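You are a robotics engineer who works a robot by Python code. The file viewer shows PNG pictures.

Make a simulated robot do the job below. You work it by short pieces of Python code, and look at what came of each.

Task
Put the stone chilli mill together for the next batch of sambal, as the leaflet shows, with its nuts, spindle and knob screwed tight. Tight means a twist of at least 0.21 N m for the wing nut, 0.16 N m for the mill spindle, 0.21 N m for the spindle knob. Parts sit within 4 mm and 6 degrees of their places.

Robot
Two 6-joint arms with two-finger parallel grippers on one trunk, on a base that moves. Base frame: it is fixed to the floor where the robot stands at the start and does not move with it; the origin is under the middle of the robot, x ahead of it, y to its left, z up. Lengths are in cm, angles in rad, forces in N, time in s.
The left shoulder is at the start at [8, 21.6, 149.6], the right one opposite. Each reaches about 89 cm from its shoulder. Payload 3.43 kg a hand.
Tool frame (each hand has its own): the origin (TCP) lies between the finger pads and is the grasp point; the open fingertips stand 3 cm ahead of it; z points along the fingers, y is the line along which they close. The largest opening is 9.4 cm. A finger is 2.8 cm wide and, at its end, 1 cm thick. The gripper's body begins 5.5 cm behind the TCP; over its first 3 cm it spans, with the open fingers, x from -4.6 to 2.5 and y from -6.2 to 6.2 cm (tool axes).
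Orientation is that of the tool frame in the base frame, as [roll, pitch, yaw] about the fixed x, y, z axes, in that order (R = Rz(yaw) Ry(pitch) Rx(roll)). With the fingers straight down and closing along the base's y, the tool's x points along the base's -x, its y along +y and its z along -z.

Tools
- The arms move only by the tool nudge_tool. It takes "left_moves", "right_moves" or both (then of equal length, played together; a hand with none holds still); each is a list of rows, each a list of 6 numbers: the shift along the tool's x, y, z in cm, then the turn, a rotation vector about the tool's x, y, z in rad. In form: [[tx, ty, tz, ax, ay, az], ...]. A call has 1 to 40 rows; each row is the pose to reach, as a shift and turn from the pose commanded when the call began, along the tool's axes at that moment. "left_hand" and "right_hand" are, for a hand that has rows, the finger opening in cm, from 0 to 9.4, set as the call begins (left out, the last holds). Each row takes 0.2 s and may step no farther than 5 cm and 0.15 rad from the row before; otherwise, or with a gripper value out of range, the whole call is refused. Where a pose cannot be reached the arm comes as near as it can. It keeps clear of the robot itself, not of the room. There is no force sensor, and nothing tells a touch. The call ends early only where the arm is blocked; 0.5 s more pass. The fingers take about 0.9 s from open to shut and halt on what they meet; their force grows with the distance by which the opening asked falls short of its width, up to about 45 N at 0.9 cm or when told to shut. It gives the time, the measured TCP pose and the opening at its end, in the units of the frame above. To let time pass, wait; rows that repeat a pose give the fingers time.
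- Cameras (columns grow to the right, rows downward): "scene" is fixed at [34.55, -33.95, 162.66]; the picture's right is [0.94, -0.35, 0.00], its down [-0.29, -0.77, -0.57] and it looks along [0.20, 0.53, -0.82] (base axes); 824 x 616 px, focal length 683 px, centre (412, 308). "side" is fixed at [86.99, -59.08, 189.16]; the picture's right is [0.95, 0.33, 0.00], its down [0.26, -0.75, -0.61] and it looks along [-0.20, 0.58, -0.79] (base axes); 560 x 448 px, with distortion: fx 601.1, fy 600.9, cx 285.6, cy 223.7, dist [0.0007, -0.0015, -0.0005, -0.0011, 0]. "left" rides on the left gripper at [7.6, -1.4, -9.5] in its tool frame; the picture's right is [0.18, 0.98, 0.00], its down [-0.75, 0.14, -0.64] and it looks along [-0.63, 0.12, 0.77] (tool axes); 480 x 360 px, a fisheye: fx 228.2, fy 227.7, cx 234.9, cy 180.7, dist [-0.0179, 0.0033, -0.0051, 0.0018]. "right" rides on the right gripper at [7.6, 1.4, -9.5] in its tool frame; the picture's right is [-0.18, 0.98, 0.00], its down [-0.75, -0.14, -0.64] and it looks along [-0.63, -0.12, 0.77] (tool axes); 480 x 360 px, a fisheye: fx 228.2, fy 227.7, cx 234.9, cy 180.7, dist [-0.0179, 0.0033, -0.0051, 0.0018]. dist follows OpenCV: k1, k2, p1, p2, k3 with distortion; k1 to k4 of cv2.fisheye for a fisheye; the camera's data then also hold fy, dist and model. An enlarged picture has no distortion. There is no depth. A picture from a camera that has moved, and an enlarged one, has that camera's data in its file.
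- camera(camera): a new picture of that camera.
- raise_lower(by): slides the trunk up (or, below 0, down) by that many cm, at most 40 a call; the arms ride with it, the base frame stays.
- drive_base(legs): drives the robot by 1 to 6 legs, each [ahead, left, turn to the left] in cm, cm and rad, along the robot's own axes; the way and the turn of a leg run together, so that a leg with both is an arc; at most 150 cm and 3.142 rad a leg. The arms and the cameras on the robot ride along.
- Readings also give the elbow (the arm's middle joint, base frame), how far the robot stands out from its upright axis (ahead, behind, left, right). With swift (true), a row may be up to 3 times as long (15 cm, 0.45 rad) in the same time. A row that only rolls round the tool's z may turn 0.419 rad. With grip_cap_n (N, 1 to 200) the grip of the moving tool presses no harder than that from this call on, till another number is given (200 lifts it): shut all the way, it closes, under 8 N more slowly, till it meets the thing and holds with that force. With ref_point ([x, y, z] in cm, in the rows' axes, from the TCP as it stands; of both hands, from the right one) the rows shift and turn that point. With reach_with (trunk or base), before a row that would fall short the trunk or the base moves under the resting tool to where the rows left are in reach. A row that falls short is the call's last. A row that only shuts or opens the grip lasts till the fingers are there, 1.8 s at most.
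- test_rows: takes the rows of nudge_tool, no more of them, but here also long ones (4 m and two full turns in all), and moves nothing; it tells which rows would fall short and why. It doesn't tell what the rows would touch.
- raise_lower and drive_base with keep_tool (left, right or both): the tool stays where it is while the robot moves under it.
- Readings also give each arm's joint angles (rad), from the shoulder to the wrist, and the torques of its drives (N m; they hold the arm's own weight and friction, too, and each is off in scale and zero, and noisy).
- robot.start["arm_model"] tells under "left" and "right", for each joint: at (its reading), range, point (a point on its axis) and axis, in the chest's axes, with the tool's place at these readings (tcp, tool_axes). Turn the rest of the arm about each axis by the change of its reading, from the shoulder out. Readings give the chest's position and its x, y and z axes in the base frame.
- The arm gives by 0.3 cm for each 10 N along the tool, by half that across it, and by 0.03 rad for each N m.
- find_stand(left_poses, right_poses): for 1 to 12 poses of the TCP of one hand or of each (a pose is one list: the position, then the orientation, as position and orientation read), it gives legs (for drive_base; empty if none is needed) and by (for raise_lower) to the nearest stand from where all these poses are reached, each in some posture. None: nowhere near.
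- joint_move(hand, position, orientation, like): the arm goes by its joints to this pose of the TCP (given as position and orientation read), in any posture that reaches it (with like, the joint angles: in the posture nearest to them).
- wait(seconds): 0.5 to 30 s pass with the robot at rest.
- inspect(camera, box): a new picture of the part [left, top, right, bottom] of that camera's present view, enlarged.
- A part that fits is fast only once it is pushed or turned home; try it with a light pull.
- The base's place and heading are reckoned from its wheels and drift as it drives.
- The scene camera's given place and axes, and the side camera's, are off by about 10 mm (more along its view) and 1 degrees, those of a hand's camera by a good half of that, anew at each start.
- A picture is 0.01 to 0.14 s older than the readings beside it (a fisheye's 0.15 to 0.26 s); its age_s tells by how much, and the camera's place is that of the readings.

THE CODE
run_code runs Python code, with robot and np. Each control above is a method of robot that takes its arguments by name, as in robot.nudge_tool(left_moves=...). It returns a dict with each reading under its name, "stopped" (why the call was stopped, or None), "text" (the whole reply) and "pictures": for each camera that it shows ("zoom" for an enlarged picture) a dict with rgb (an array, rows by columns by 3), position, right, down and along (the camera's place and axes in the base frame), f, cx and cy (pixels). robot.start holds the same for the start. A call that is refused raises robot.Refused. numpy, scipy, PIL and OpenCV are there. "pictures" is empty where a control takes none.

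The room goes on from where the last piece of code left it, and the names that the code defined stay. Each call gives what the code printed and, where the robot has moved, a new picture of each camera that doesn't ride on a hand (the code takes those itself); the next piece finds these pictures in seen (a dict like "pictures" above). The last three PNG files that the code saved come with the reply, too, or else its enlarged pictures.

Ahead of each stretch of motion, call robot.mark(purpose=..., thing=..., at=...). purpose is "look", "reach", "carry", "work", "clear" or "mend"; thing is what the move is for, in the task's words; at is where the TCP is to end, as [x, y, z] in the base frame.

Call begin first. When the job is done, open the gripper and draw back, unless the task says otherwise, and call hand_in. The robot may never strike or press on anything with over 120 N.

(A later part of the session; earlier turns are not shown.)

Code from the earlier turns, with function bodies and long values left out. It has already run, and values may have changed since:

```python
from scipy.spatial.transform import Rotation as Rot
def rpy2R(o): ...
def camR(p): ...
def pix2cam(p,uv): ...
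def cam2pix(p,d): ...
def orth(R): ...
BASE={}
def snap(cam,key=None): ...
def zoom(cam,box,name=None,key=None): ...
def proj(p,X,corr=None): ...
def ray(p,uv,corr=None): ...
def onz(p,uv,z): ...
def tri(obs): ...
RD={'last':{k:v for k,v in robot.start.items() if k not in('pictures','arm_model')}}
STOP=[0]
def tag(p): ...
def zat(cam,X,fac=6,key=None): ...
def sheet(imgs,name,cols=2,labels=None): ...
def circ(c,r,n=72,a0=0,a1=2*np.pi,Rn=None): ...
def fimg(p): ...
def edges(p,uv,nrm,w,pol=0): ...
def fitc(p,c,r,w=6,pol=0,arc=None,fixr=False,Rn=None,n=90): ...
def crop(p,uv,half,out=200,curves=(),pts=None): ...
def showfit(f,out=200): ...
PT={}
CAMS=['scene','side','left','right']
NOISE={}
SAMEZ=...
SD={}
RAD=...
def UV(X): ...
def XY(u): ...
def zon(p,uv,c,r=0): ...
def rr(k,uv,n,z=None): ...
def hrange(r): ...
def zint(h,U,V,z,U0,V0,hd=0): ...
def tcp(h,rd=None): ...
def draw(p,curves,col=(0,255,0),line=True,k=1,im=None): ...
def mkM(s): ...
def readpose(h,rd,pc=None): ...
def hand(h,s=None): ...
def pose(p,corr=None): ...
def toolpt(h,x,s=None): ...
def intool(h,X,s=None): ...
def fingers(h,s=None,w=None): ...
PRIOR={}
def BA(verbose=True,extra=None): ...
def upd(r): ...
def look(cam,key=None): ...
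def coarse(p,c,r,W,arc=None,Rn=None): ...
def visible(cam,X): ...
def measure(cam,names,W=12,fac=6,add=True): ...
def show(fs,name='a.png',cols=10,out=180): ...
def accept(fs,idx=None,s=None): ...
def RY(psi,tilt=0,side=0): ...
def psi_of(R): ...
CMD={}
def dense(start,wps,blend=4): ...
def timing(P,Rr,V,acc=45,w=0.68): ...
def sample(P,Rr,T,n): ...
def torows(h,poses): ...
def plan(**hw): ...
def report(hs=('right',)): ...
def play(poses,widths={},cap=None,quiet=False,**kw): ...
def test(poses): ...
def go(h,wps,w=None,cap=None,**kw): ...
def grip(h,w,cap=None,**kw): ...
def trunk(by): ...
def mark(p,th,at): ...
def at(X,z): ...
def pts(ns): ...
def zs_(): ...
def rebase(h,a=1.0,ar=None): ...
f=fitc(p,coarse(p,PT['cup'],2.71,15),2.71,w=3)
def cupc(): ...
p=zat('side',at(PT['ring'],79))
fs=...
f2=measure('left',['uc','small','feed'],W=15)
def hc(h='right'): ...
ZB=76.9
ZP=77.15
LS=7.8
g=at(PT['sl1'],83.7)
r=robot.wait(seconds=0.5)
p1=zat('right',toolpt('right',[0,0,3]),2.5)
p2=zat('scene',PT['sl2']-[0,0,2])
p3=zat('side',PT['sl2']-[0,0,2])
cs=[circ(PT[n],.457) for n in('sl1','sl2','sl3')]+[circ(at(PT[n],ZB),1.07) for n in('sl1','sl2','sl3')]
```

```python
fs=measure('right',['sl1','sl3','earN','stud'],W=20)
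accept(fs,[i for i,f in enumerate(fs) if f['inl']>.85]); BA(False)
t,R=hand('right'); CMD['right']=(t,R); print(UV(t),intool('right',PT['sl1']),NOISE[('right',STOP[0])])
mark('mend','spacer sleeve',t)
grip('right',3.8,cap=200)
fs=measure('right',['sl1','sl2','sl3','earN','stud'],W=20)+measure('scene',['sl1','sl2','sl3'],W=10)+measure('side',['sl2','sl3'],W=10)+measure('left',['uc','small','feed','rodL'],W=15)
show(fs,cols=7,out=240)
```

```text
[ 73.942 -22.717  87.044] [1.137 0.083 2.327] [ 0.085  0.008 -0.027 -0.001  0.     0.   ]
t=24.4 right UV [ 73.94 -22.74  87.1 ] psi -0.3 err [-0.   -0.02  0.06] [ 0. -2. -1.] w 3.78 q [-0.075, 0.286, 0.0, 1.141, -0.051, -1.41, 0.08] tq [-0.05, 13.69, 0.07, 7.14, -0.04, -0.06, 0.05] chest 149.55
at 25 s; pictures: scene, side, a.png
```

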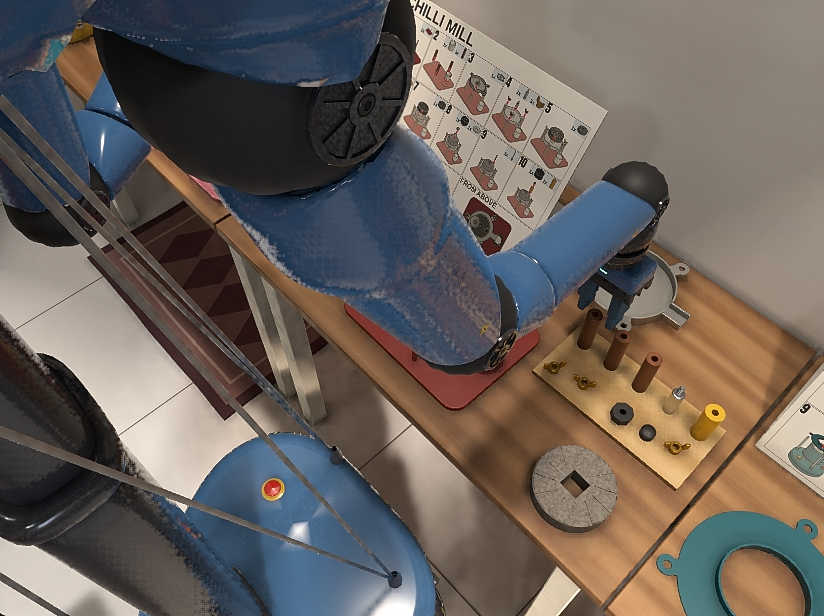

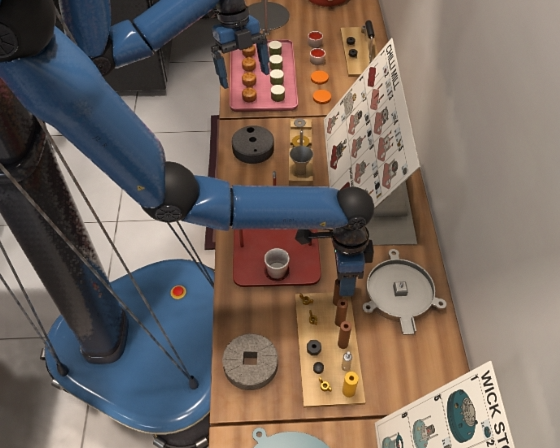

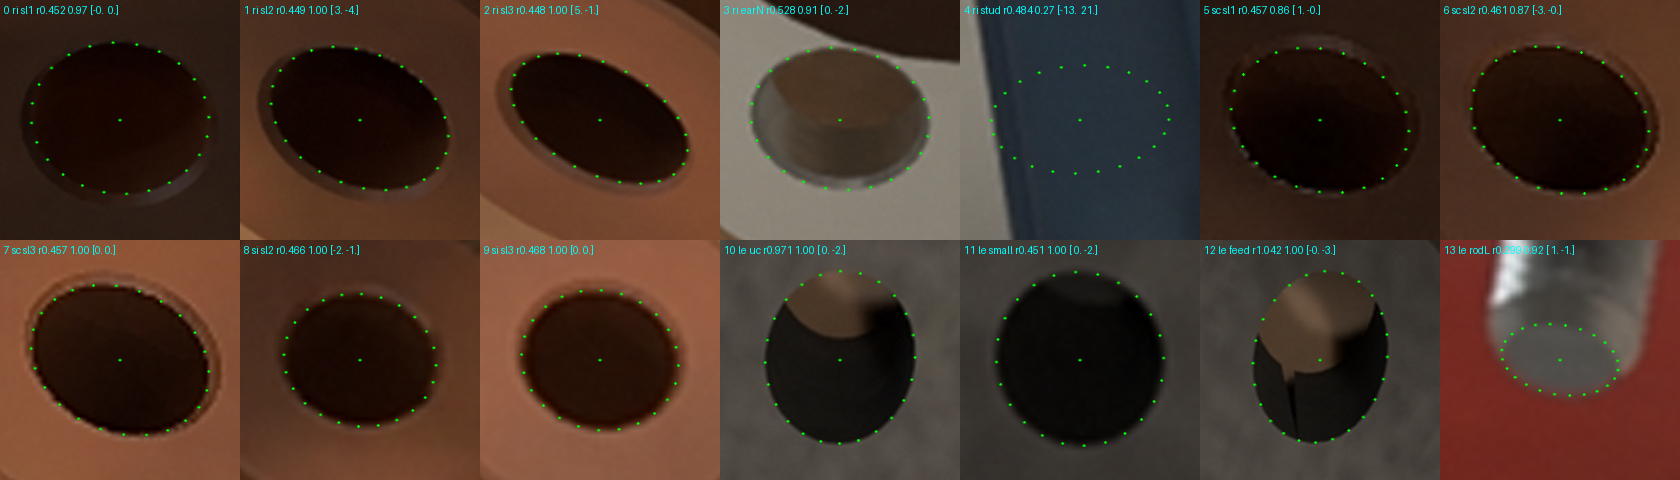

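```python
PT['sl2b']=PT['sl2'].copy(); RAD['sl2b']=.457; SAMEZ[0].append('sl2b')
for f in fs:
    if f['n']=='sl2': f['n']='sl2b'
accept(fs,[0,1,2,3,6,8,10,11,12,13]); BA(False); hc(); rebase('right',.5,.5)
g=at(PT['sl1'],83.7)
mark('reach','spacer sleeve',g)
go('right',[(g,RY(0),6)])
grip('right',0)
def inhand(n,r,h='right',W=25,z=None):
    look(h); X=PT[n] if isinstance(n,str) else np.array(n)
    R,t=pose(BASE[h]); p=zat(h,X,min(6,np.linalg.norm(X-t)/r*0.62)); f=fitc(p,coarse(p,X,r,W),r,w=3); f['n']=str(n); print('in tool',intool(h,f['c']),'r %.3f inl %.2f'%(f['r'],f['inl'])); return f
f=inhand('sl1',.457)
p1=zat('right',toolpt('right',[0,0,2.5]),3.5)
sheet([draw(p1,[circ(f['c'],f['r']),circ(f['c'],1.07),circ(at(f['c'],ZB),1.07)],k=2)],'a.png',1)
```

```text
hand-cmd right [-0.099  0.086  0.055] [-0.7 -1.4 -0.3]
t=25.6 right UV [ 72.82 -22.84  83.72] psi 0.1 err [-0.04 -0.1   0.02] [-2.  4.  2.] w 3.78 q [-0.052, 0.304, 0.0, 1.007, -0.002, -1.312, 0.042] tq [-0.32, 13.23, -0.09, 7.22, -0.01, -0.14, 0.14] chest 149.58
t=26.4 right UV [ 72.84 -22.83  83.72] psi 0.1 err [-0.03 -0.08  0.02] [-2.  2.  2.] w 2.12 q [-0.052, 0.304, 0.0, 1.005, -0.002, -1.312, 0.042] tq [-0.2, 13.96, -0.34, 6.57, 0.0, -0.13, 0.14] chest 149.58
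in tool [ 0.066 -0.023 -1.027] r 0.454 inl 1.00
at 26 s; pictures: scene, side, a.png
```

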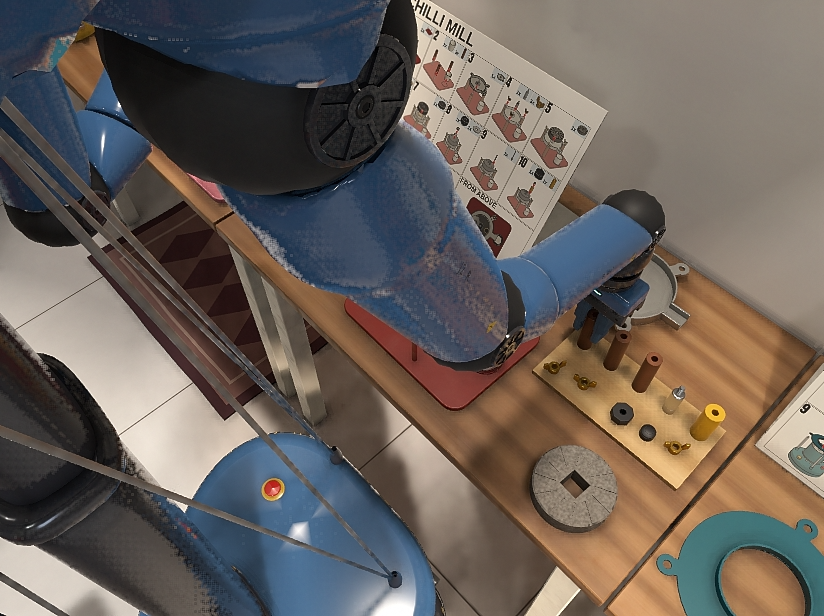

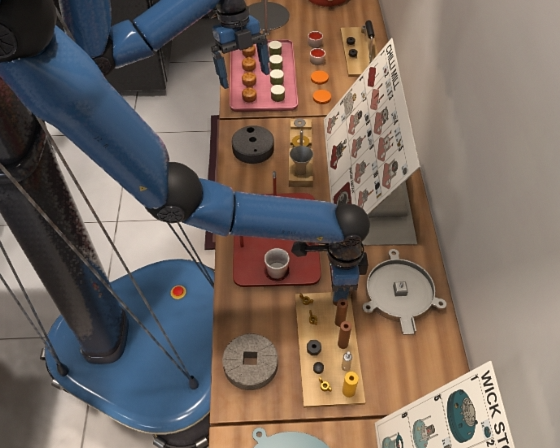

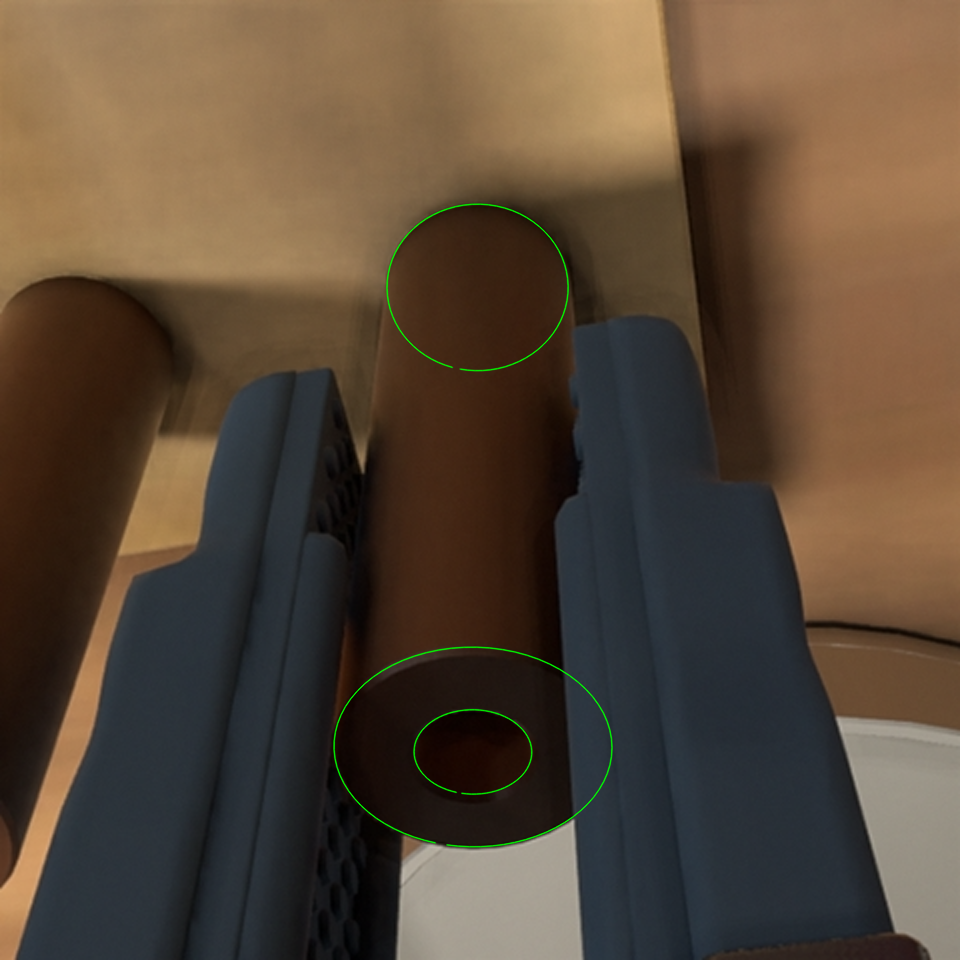

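```python
HELD=dict(top=intool('right',f['c']),bot=intool('right',at(f['c'],ZB))); print(HELD)
def over(X,z,pt,R):
    """TCP place that puts the tool point pt at (X,z)"""
    return at(X,z)-R@pt
g=over(PT['rodL'],90.5,HELD['bot'],RY(0))
mark('carry','spacer sleeve',at(PT['rodL'],84))
ps=plan(right=[(at(CMD['right'][0],97.5),RY(0),18,5),(g,RY(0),20)]); print(test(ps)); play(ps)
fs=measure('right',['rodL','fun','pin','uc','small','feed'],W=25)+measure('left',['rodL','uc','small','feed'],W=15)
show(fs,cols=5,out=240)
look('side')
def sleeve(h='right'): return [circ(toolpt(h,HELD['bot']),1.07,Rn=hand(h)[1]),circ(toolpt(h,HELD['top']),1.07,Rn=hand(h)[1])]
X=at(PT['rodL'],89); pp=[zat('right',X),zat('side',X),zat('left',X)]
sheet([draw(p,sleeve()+[circ(PT['rodL'],.3)],k=1.5) for p in pp],'b.png',2)
```

```text
{'top': array([ 0.066, -0.023, -1.027]), 'bot': array([ 0.041, -0.013,  6.755])}
every row is in reach
t=29.7 right UV [60.41  5.85 97.4 ] psi 0.1 err [ 0.06 -0.16  0.15] [-2.  2.  2.] w 2.12 q [-0.778, 0.237, 0.0, 1.534, 0.0, -1.773, 0.768] tq [-0.02, 12.88, -0.28, 7.55, 0.02, -0.02, 0.13] chest 149.58
at 30 s; pictures: scene, side, a.png, b.png
```

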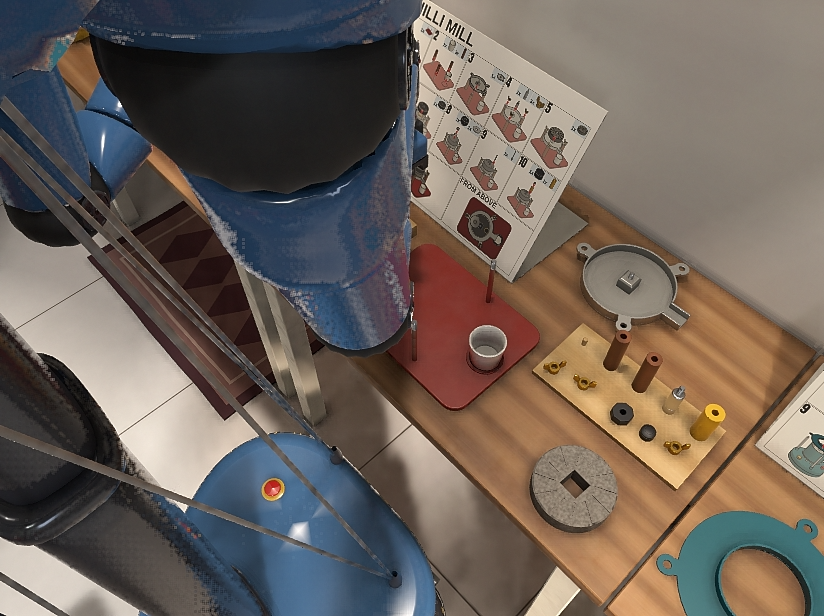

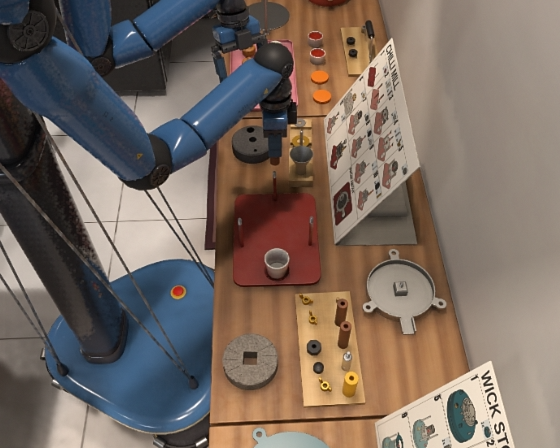

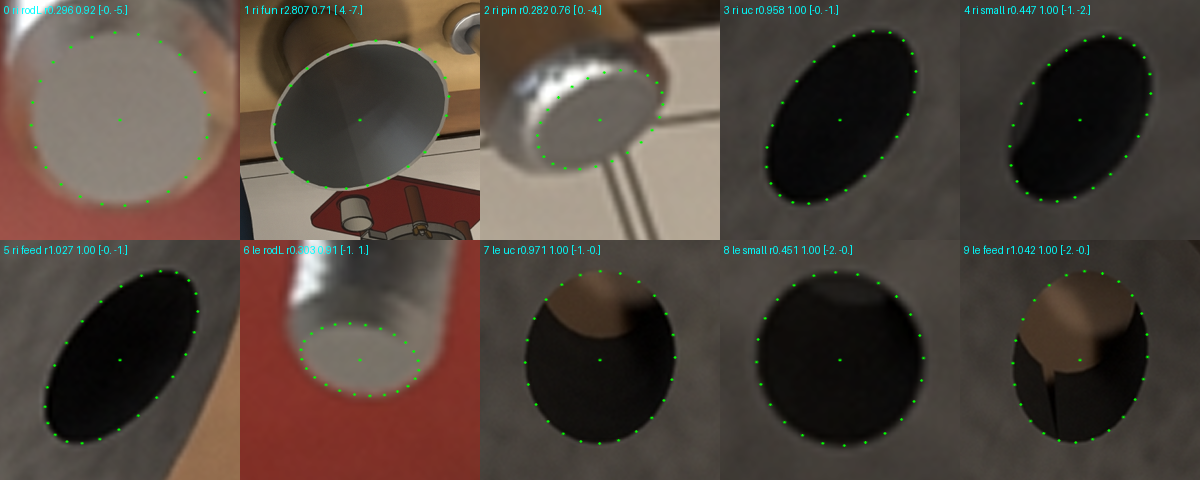

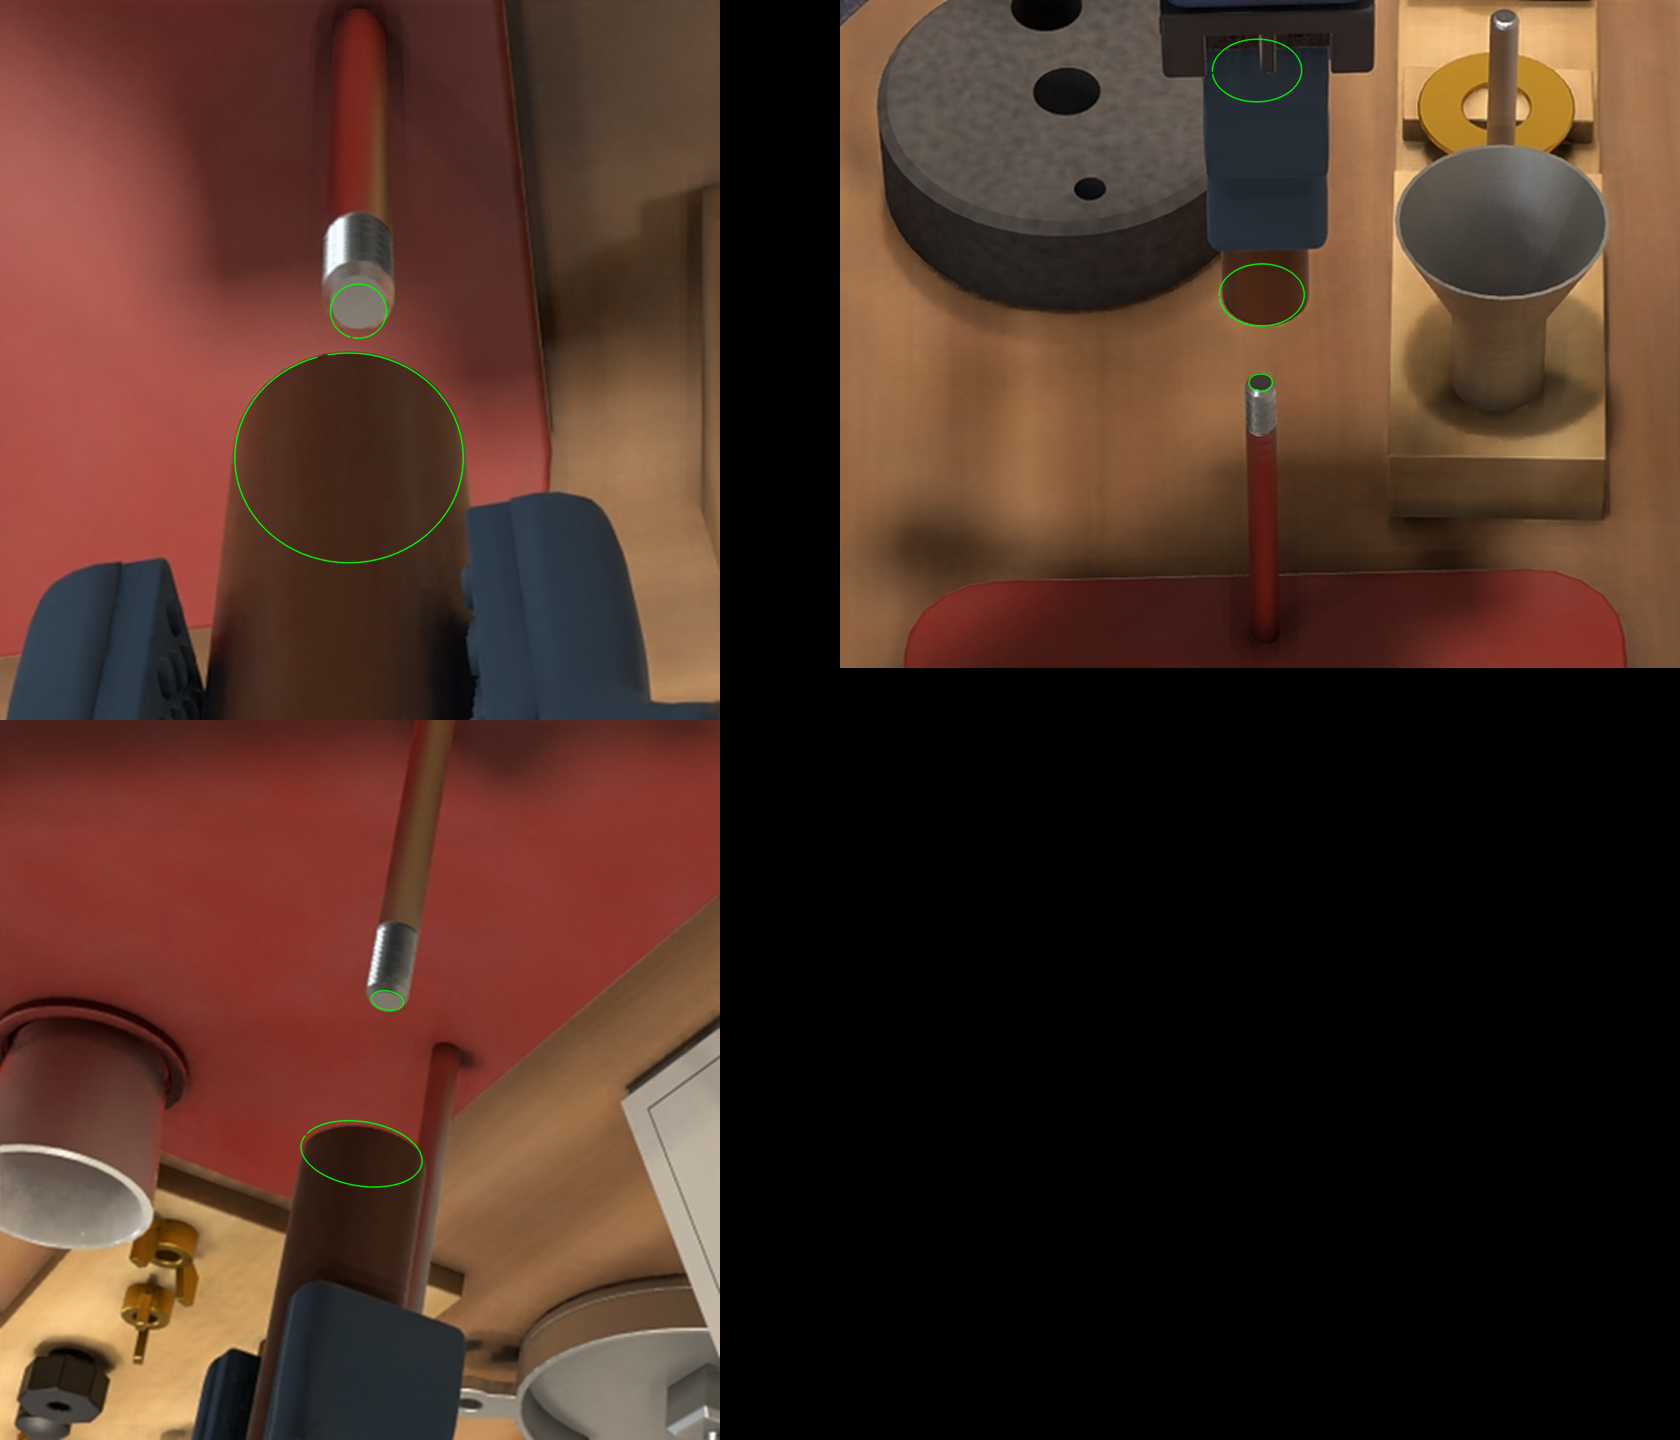

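```python
def nearfit(p,X,r,span=75,W=8,fixr=True,far=False):
    R,t=pose(p); a=np.arctan2(t[1]-X[1],t[0]-X[0])+(np.pi if far else 0); arc=(a-np.radians(span),a+np.radians(span))
    f=fitc(p,coarse(p,X,r,W,arc),r,w=3,arc=arc,fixr=fixr)
    if f: f['d']=f['uv']-proj(p,X)[0]
    return f
def toolfits(name,pt,r,pics,h='right',**k):
    PT.setdefault(name,np.array(pt,float)); o=[]
    for p in pics:
        f=nearfit(p,toolpt(h,PT[name]),r,**k)
        if f: f['n']=name; o.append(f)
    return o
accept(fs,[0,3,4,5,6,7,8,9])
f2=toolfits('@Rb1',HELD['bot'],1.07,pp); show(f2,out=300)
accept(f2,s=0.7); BA()
print(PT['@Rb1'],SD['@Rb1']); hc()
print('bottom - rod',UV(toolpt('right',PT['@Rb1'])-PT['rodL']))
```

```text
it 4 chi2 97.4 nobs 151
scene [-0.613  0.346 -2.527] [ 0.096 -0.268  0.47 ] sd [0.16  0.151 0.109] [0.082 0.08  0.063]
side [ 0.188  0.288 -0.382] [ 0.122 -0.23  -0.367] sd [0.196 0.176 0.163] [0.071 0.08  0.071]
left [ 0.444 -0.045  0.351] [ 0.049 -0.413 -0.508] sd [0.039 0.036 0.059] [0.084 0.085 0.084]
right [ 0.007 -0.469  0.154] [ 0.298 -0.244 -0.349] sd [0.035 0.033 0.062] [0.087 0.081 0.07 ]
drift {0: array([-0.124,  0.094, -0.001])}
worst [('left_ring', 'ring', 1.7), ('left_wash', 'bw', 1.6), ('right_knob', 'wn3', 1.5), ('scene_knob', 'knob', 1.4), ('right_ls', 'q4', 1.2), ('p72', 'earL', 0.7)]
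[ 0.019 -0.017  6.803] [0.047 0.03  0.07 ]
hand-cmd right [ 0.145 -0.097  0.099] [-1.4  2.9  1.8]
bottom - rod [ 0.155 -0.115  3.378]
at 30 s; pictures: a.png
```

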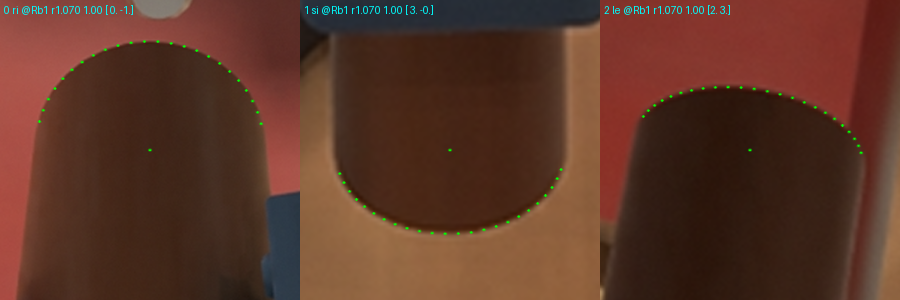

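```python
rebase('right')
g=over(PT['rodL'],87.6,PT['@Rb1'],RY(0))
go('right',[(g,RY(0),6)])
def remeasure(name,r,rn,ln,cams=('right','side','left'),h='right',X=None,**k):
    fs=(measure('right',rn,W=15) if rn else [])+(measure('left',ln,W=15) if ln else [])
    for c in cams:
        if BASE[c].get('stop')!=STOP[0]: look(c)
    pp=[zat(c,toolpt(h,PT[name])) for c in cams]
    f2=toolfits(name,None,r,pp,h,**k); return fs,f2,pp
def good(fs,inl=.88,dr=.04): return [i for i,f in enumerate(fs) if f['inl']>=inl and abs(f['r']-RAD.get(f['n'],f['r']))<dr]
fs,f2,pp=remeasure('@Rb1',1.07,['uc','small','feed'],['uc','small','feed'])
accept(fs,good(fs)); accept(f2,good(f2),s=.7); BA(False); show(fs+f2,cols=9); hc()
print('bottom - rod',UV(toolpt('right',PT['@Rb1'])-PT['rodL']))
```

```text
t=30.7 right UV [60.12  5.92 94.35] psi 0.1 err [-0.2  -0.1  -0.05] [ 4. -3.  1.] w 2.12 q [-0.784, 0.225, 0.0, 1.461, 0.0, -1.681, 0.773] tq [0.08, 13.25, -0.19, 7.84, -0.1, -0.01, 0.11] chest 149.58
hand-cmd right [-0.144  0.046 -0.037] [ 6.5 -3.1  0.2]
bottom - rod [-0.111  0.104  0.39 ]
at 31 s; pictures: scene, side, a.png
```

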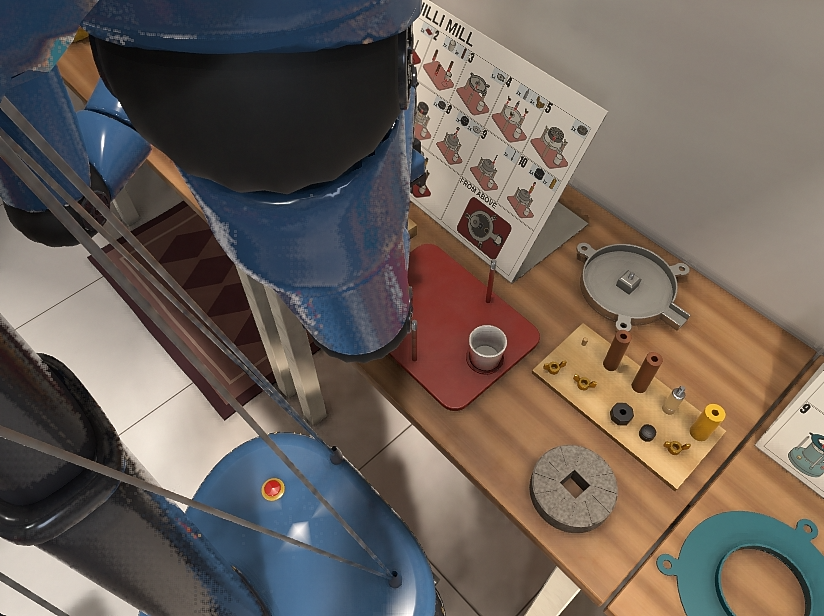

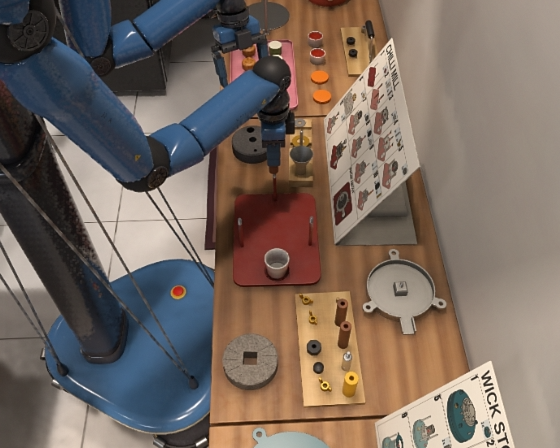

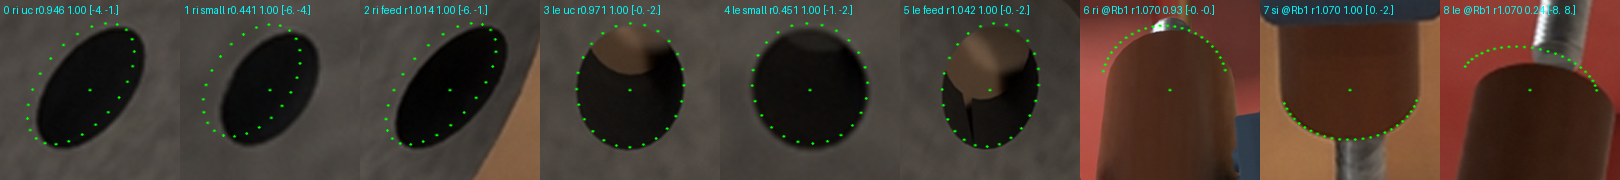

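```python
def shift(h,d,v=4,dz0=None):
    t,R=CMD[h]; d=np.array(d,float)
    w=[(t+d,R,v)] if dz0 is None else [(t+[d[0],d[1],dz0],R,v,.1),(t+d,R,v)]
    return go(h,w)
e=toolpt('right',PT['@Rb1'])-PT['rodL']
shift('right',[-.8*e[0],-.8*e[1],-1.2],2,-0.15)
```

```text
t=32.0 right UV [60.13  5.89 93.26] psi 0.1 err [-0.28 -0.04  0.06] [ 4. -1.  1.] w 2.12 q [-0.782, 0.227, 0.0, 1.421, 0.0, -1.642, 0.771] tq [0.38, 13.09, -0.01, 7.27, -0.06, -0.1, 0.05] chest 149.58
at 32 s; pictures: scene, side
```

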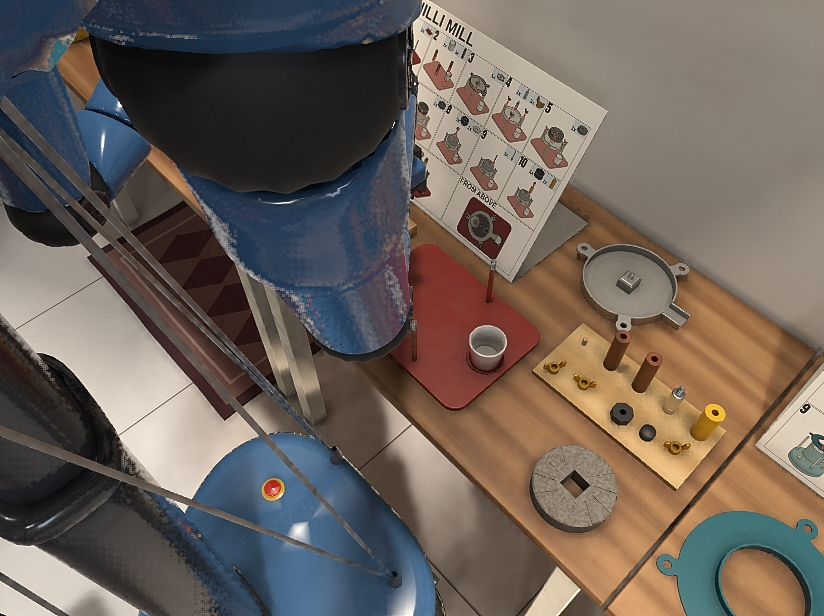

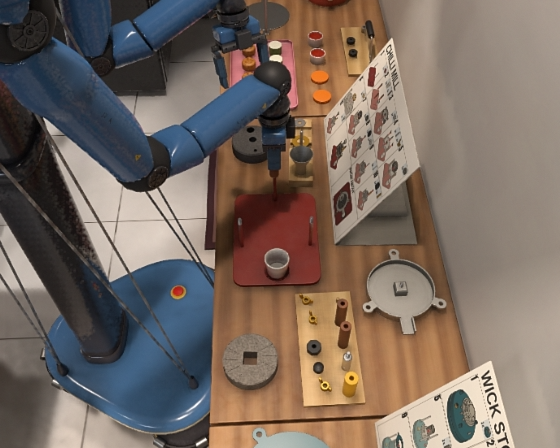

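```python
t,R=CMD['right']; shift('right',[0,0,ZP+6.8+0.05-t[2]],9)
mark('clear','spacer sleeve',at(t,92)); grip('right',3.8)
g=at(PT['sl2b'],83.7); mark('reach','spacer sleeve',g)
ps=plan(right=[(at(t,93),RY(0),18,2.5),(at(g,92.5),RY(0),20,4),(g,RY(0),11)]); play(ps)
fs=measure('right',['sl2b'],W=25); accept(fs,good(fs)); BA(False); hc(); print(intool('right',PT['sl2b']))
look('side'); look('left'); X=at(PT['rodL'],82)
sheet([draw(p,[circ(at(X,ZP),1.07),circ(at(X,ZP+LS),1.07)],k=1.3) for p in(zat('side',X),zat('left',X,4))],'a.png',2)
```

```text
t=33.7 right UV [60.21  6.02 84.06] psi 0.1 err [-0.2   0.09  0.06] [ 4. -1.  1.] w 2.12 q [-0.78, 0.288, 0.0, 1.04, 0.0, -1.323, 0.771] tq [0.69, 12.25, -0.27, 6.3, -0.26, -0.41, 0.05] chest 149.55
t=34.7 right UV [60.28  5.75 83.93] psi 0.1 err [-0.13 -0.19 -0.07] [ 2. -1.  1.] w 3.82 q [-0.78, 0.286, 0.0, 1.04, 0.0, -1.323, 0.771] tq [0.2, 12.82, -0.12, 6.81, -0.03, -0.11, 0.08] chest 149.5
t=38.5 right UV [ 72.6  -27.85  83.55] psi 0.1 err [-0.28 -0.13 -0.15] [ 4. -1.  1.] w 3.82 q [0.061, 0.297, 0.0, 1.011, 0.003, -1.304, -0.072] tq [-0.46, 12.75, -0.2, 6.52, 0.0, -0.26, 0.16] chest 149.5
hand-cmd right [-0.264  0.047 -0.22 ] [ 2.6 -1.1  1.3]
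[-0.267 -0.066 -1.207]
at 38 s; pictures: scene, side, a.png
```

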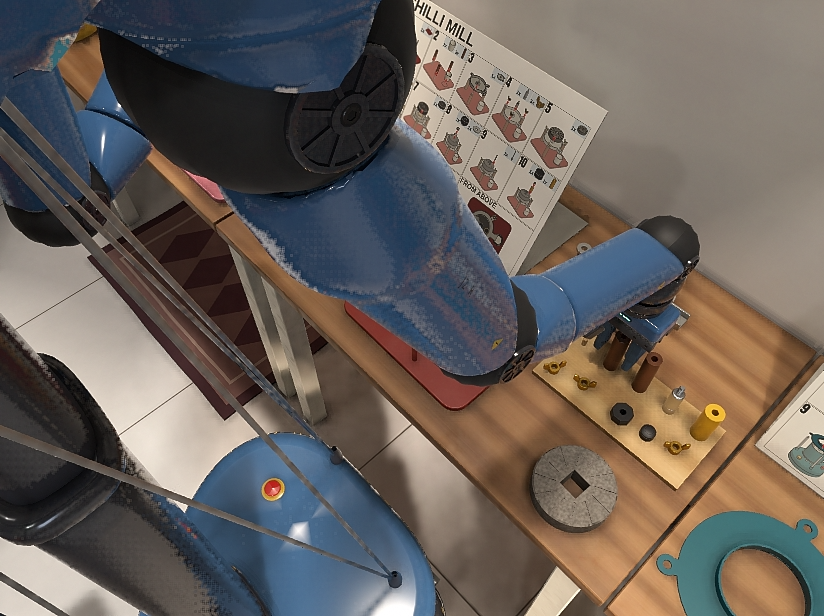

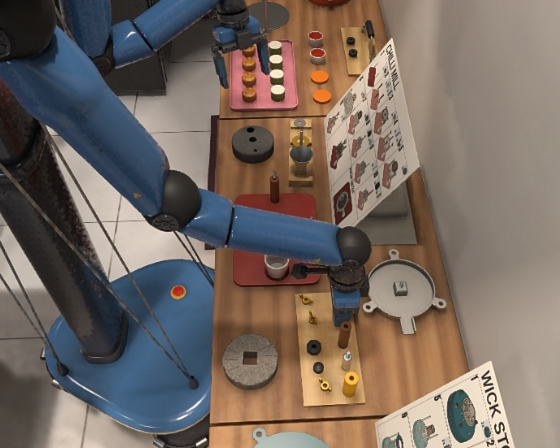

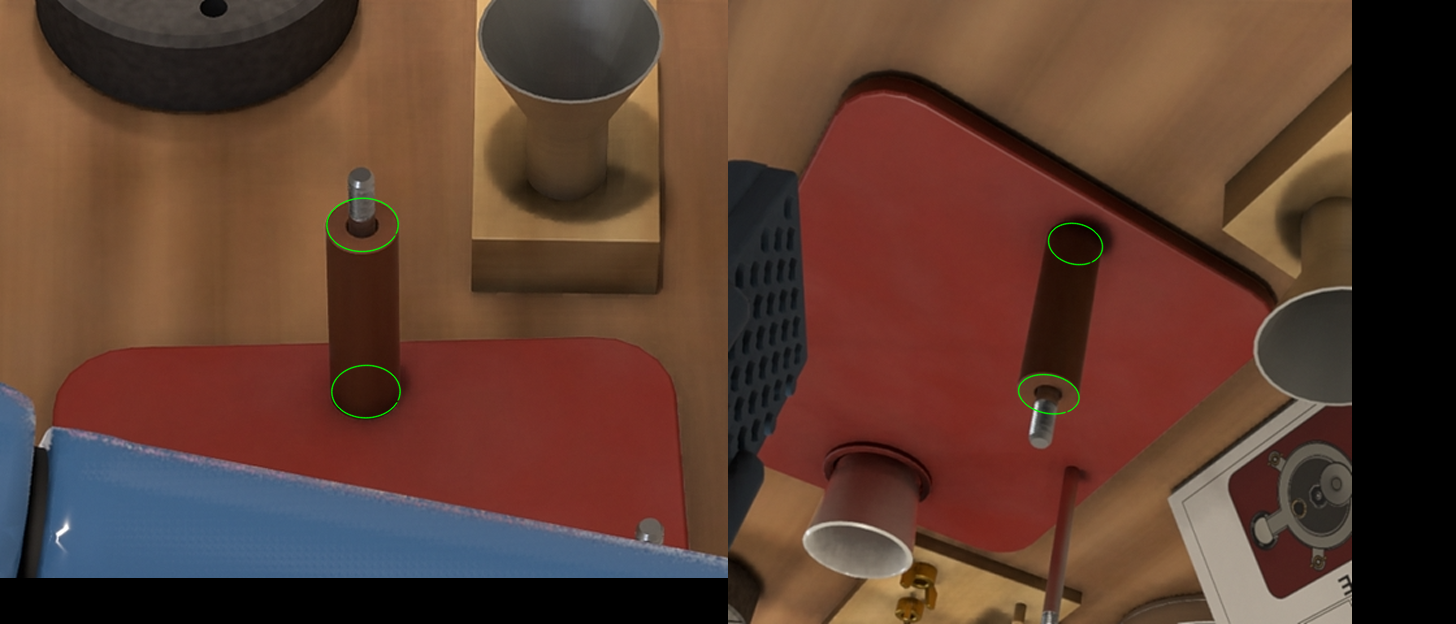

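```python
def rebase_by(h,dU,rU=(0,0,0)):
    t,R=CMD[h]; CMD[h]=(t+XY(dU),Rot.from_rotvec(XY(rU)/1000).as_matrix()@R)
rebase_by('right',[-.2,0,-.08],[3.5,-1.2,1])
def sleeve_to(src,rod,name):
    grip('right',0)
    f=inhand(src,.457); PT[name]=intool('right',at(f['c'],ZB+.03)); PRIOR[name]=(PT[name].copy(),0.1)
    g=over(PT[rod],87.7,PT[name],RY(0)); mark('carry','spacer sleeve',at(g,84))
    ps=plan(right=[(at(CMD['right'][0],98.5),RY(0),18,5),(at(g,98.5),RY(0),20,2.5),(g,RY(0),7)]); tx=test(ps); assert 'short' not in tx,tx; play(ps)
sleeve_to('sl2b','rodF','@Rb2')
def check(name,r,tgt,rn,ln,**k):
    fs,f2,pp=remeasure(name,r,rn,ln,W=16,**k)
    im=[showfit(f,200) for f in fs+f2]; lab=[f"{i} {f['p']['cam'][:2]} {f['n']} r{f['r']:.3f} {f['inl']:.2f} {f['d'].round(0)}" for i,f in enumerate(fs+f2)]
    sheet(im,'a.png',min(8,len(im)),lab)
    accept(fs,good(fs)); accept(f2,good(f2,.85),s=.7); BA(False); h='right' if name[1]=='R' else 'left'; hc(h)
    e=toolpt(h,PT[name])-tgt; print('held',PT[name],'offset UV',UV(e)); return e,pp
e,pp=check('@Rb2',1.07,PT['rodF'],['rodL','earL','earN','stud','wn1','sl3'],['uc','small','feed','rodL'])
sheet([draw(p,[circ(toolpt('right',PT['@Rb2']),1.07),circ(PT['rodF'],.3),circ(at(PT['rodF'],85.65),.4),circ(at(PT['rodF'],ZP),.38)],k=1.2) for p in pp],'b.png',3)
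```

```text
t=39.2 right UV [ 72.61 -27.85  83.58] psi 0.1 err [-0.07 -0.13 -0.04] [0. 0. 0.] w 2.09 q [0.061, 0.297, 0.0, 1.011, 0.003, -1.306, -0.072] tq [-0.1, 13.47, -0.15, 6.47, -0.01, -0.2, 0.13] chest 149.5
in tool [-0.242 -0.027 -1.168] r 0.459 inl 0.97
t=42.2 right UV [67.81 -7.52 94.2 ] psi 0.0 err [ 0.11  0.02 -0.09] [-2. -2.  0.] w 2.09 q [-0.426, 0.194, 0.0, 1.497, -0.002, -1.691, 0.415] tq [0.31, 12.05, -0.06, 7.82, -0.07, -0.09, 0.04] chest 149.5
hand-cmd right [ 0.118 -0.042  0.03 ] [-1.1 -1.3  0.8]
held [-0.188 -0.017  6.539] offset UV [ 0.081 -0.018  0.628]
at 42 s; pictures: scene, side, a.png
```

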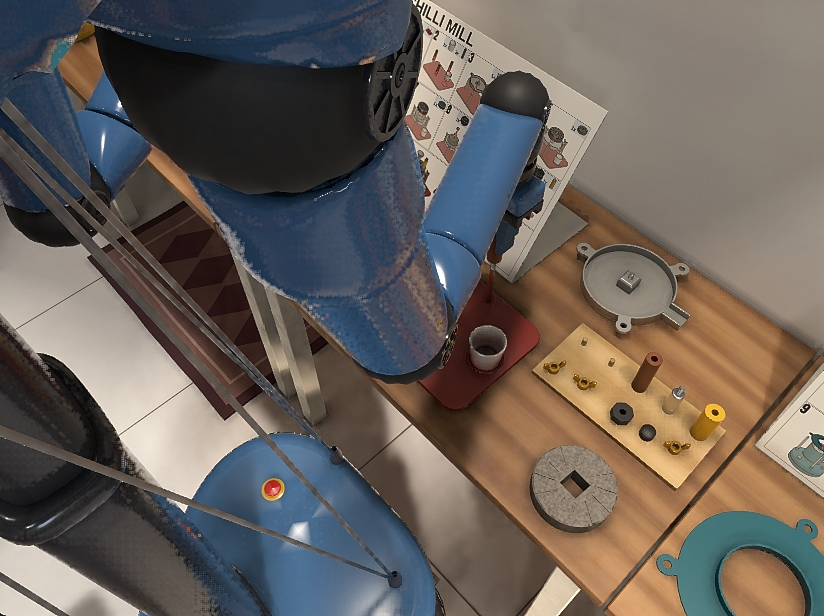

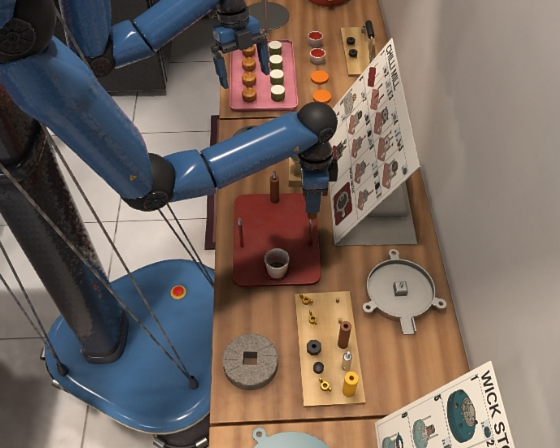

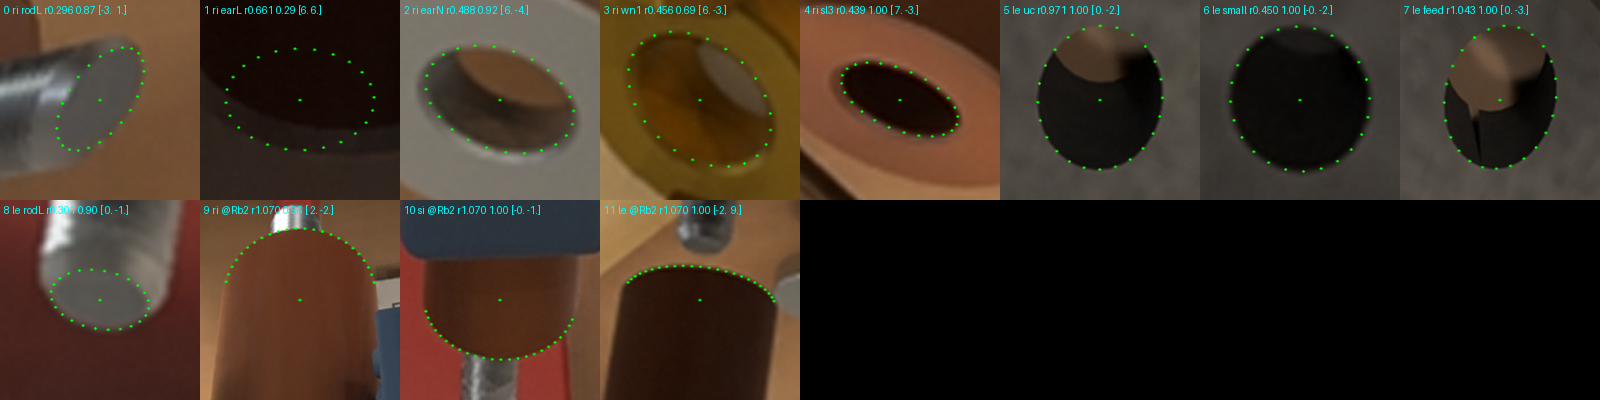

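```python
def elbow(h='right'): return RD['last'][h+'_joint torques'][3]
def sleeve_down(name,e):
    q0=elbow(); shift('right',[-.7*e[0],-.7*e[1],-e[2]-.8],2.5,-0.2)
    assert elbow()>q0-2.2,'jam?'
    t,R=CMD['right']; shift('right',[0,0,ZP+PT[name][2]+0.1-t[2]],9)
    mark('clear','spacer sleeve',at(t,92)); grip('right',3.8); return t
t=sleeve_down('@Rb2',e)
g=at(PT['sl3'],83.7); mark('reach','spacer sleeve',g)
ps=plan(right=[(at(t,92.5),RY(0),18,1.5),(at(g,92),RY(0),20,4),(g,RY(0),11)]); play(ps)
fs=measure('right',['sl3'],W=25); accept(fs,good(fs)); BA(False); hc(); print(intool('right',PT['sl3']))
sleeve_to('sl3','rodN','@Rb3')
e,pp=check('@Rb3',1.07,PT['rodN'],['rodL','rodF','wn1','wn2','cup2','knob'],['uc','small','feed','rodL'])
sheet([draw(p,[circ(toolpt('right',PT['@Rb3']),1.07),circ(PT['rodN'],.3),circ(at(PT['rodN'],85.65),.4),circ(at(PT['rodN'],ZP),.38)],k=1.1) for p in pp],'b.png',3)
```

```text
t=43.2 right UV [67.74 -7.54 92.84] psi 0.0 err [ 0.09 -0.02 -0.02] [-2. -0.  0.] w 2.09 q [-0.426, 0.192, 0.0, 1.456, -0.002, -1.648, 0.417] tq [0.03, 12.12, -0.37, 7.81, 0.05, -0.13, 0.09] chest 149.5
t=45.1 right UV [67.71 -7.62 83.76] psi 0.0 err [ 0.06 -0.09 -0.03] [-1. -2.  0.] w 2.09 q [-0.426, 0.246, 0.0, 1.091, -0.002, -1.335, 0.417] tq [-1.13, 12.92, -0.08, 6.44, 0.56, -0.27, 0.06] chest 149.61
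t=45.9 right UV [67.54 -7.48 83.81] psi 0.0 err [-0.11  0.04  0.02] [-1. -2.  0.] w 3.82 q [-0.428, 0.241, 0.0, 1.098, -0.002, -1.337, 0.417] tq [0.3, 12.53, -0.43, 7.12, -0.05, -0.17, 0.04] chest 149.46
t=49.2 right UV [ 73.03 -32.72  83.76] psi 0.0 err [0.01 0.03 0.06] [-1. -2.  0.] w 3.82 q [0.173, 0.333, 0.0, 0.962, 0.0, -1.292, -0.182] tq [0.38, 13.89, -0.22, 6.37, -0.02, -0.06, -0.02] chest 149.46
hand-cmd right [ 0.009  0.012 -0.04 ] [-0.4 -1.1  1.2]
[ 0.001 -0.014 -1.005]
t=49.9 right UV [ 72.99 -32.81  83.58] psi 0.0 err [-0.03 -0.06 -0.12] [-1. -2.  0.] w 2.1 q [0.173, 0.333, 0.0, 0.958, 0.0, -1.29, -0.182] tq [-0.12, 14.26, 0.02, 6.82, -0.07, -0.11, 0.1] chest 149.46
in tool [ 0.053 -0.031 -1.1  ] r 0.457 inl 0.99
t=53.6 right UV [52.52 -7.34 94.19] psi 0.0 err [ 0.07  0.06 -0.15] [-1. -2.  0.] w 2.1 q [-0.644, -0.173, 0.0, 1.911, -0.002, -1.737, 0.634] tq [-0.41, 5.89, -0.16, 7.76, -0.12, -0.07, 0.08] chest 149.46
hand-cmd right [ 0.132  0.192 -0.079] [-1.7 -1.2  0.6]
held [ 0.063 -0.016  6.702] offset UV [0.139 0.194 0.431]
at 54 s; pictures: scene, side, a.png, b.png
```

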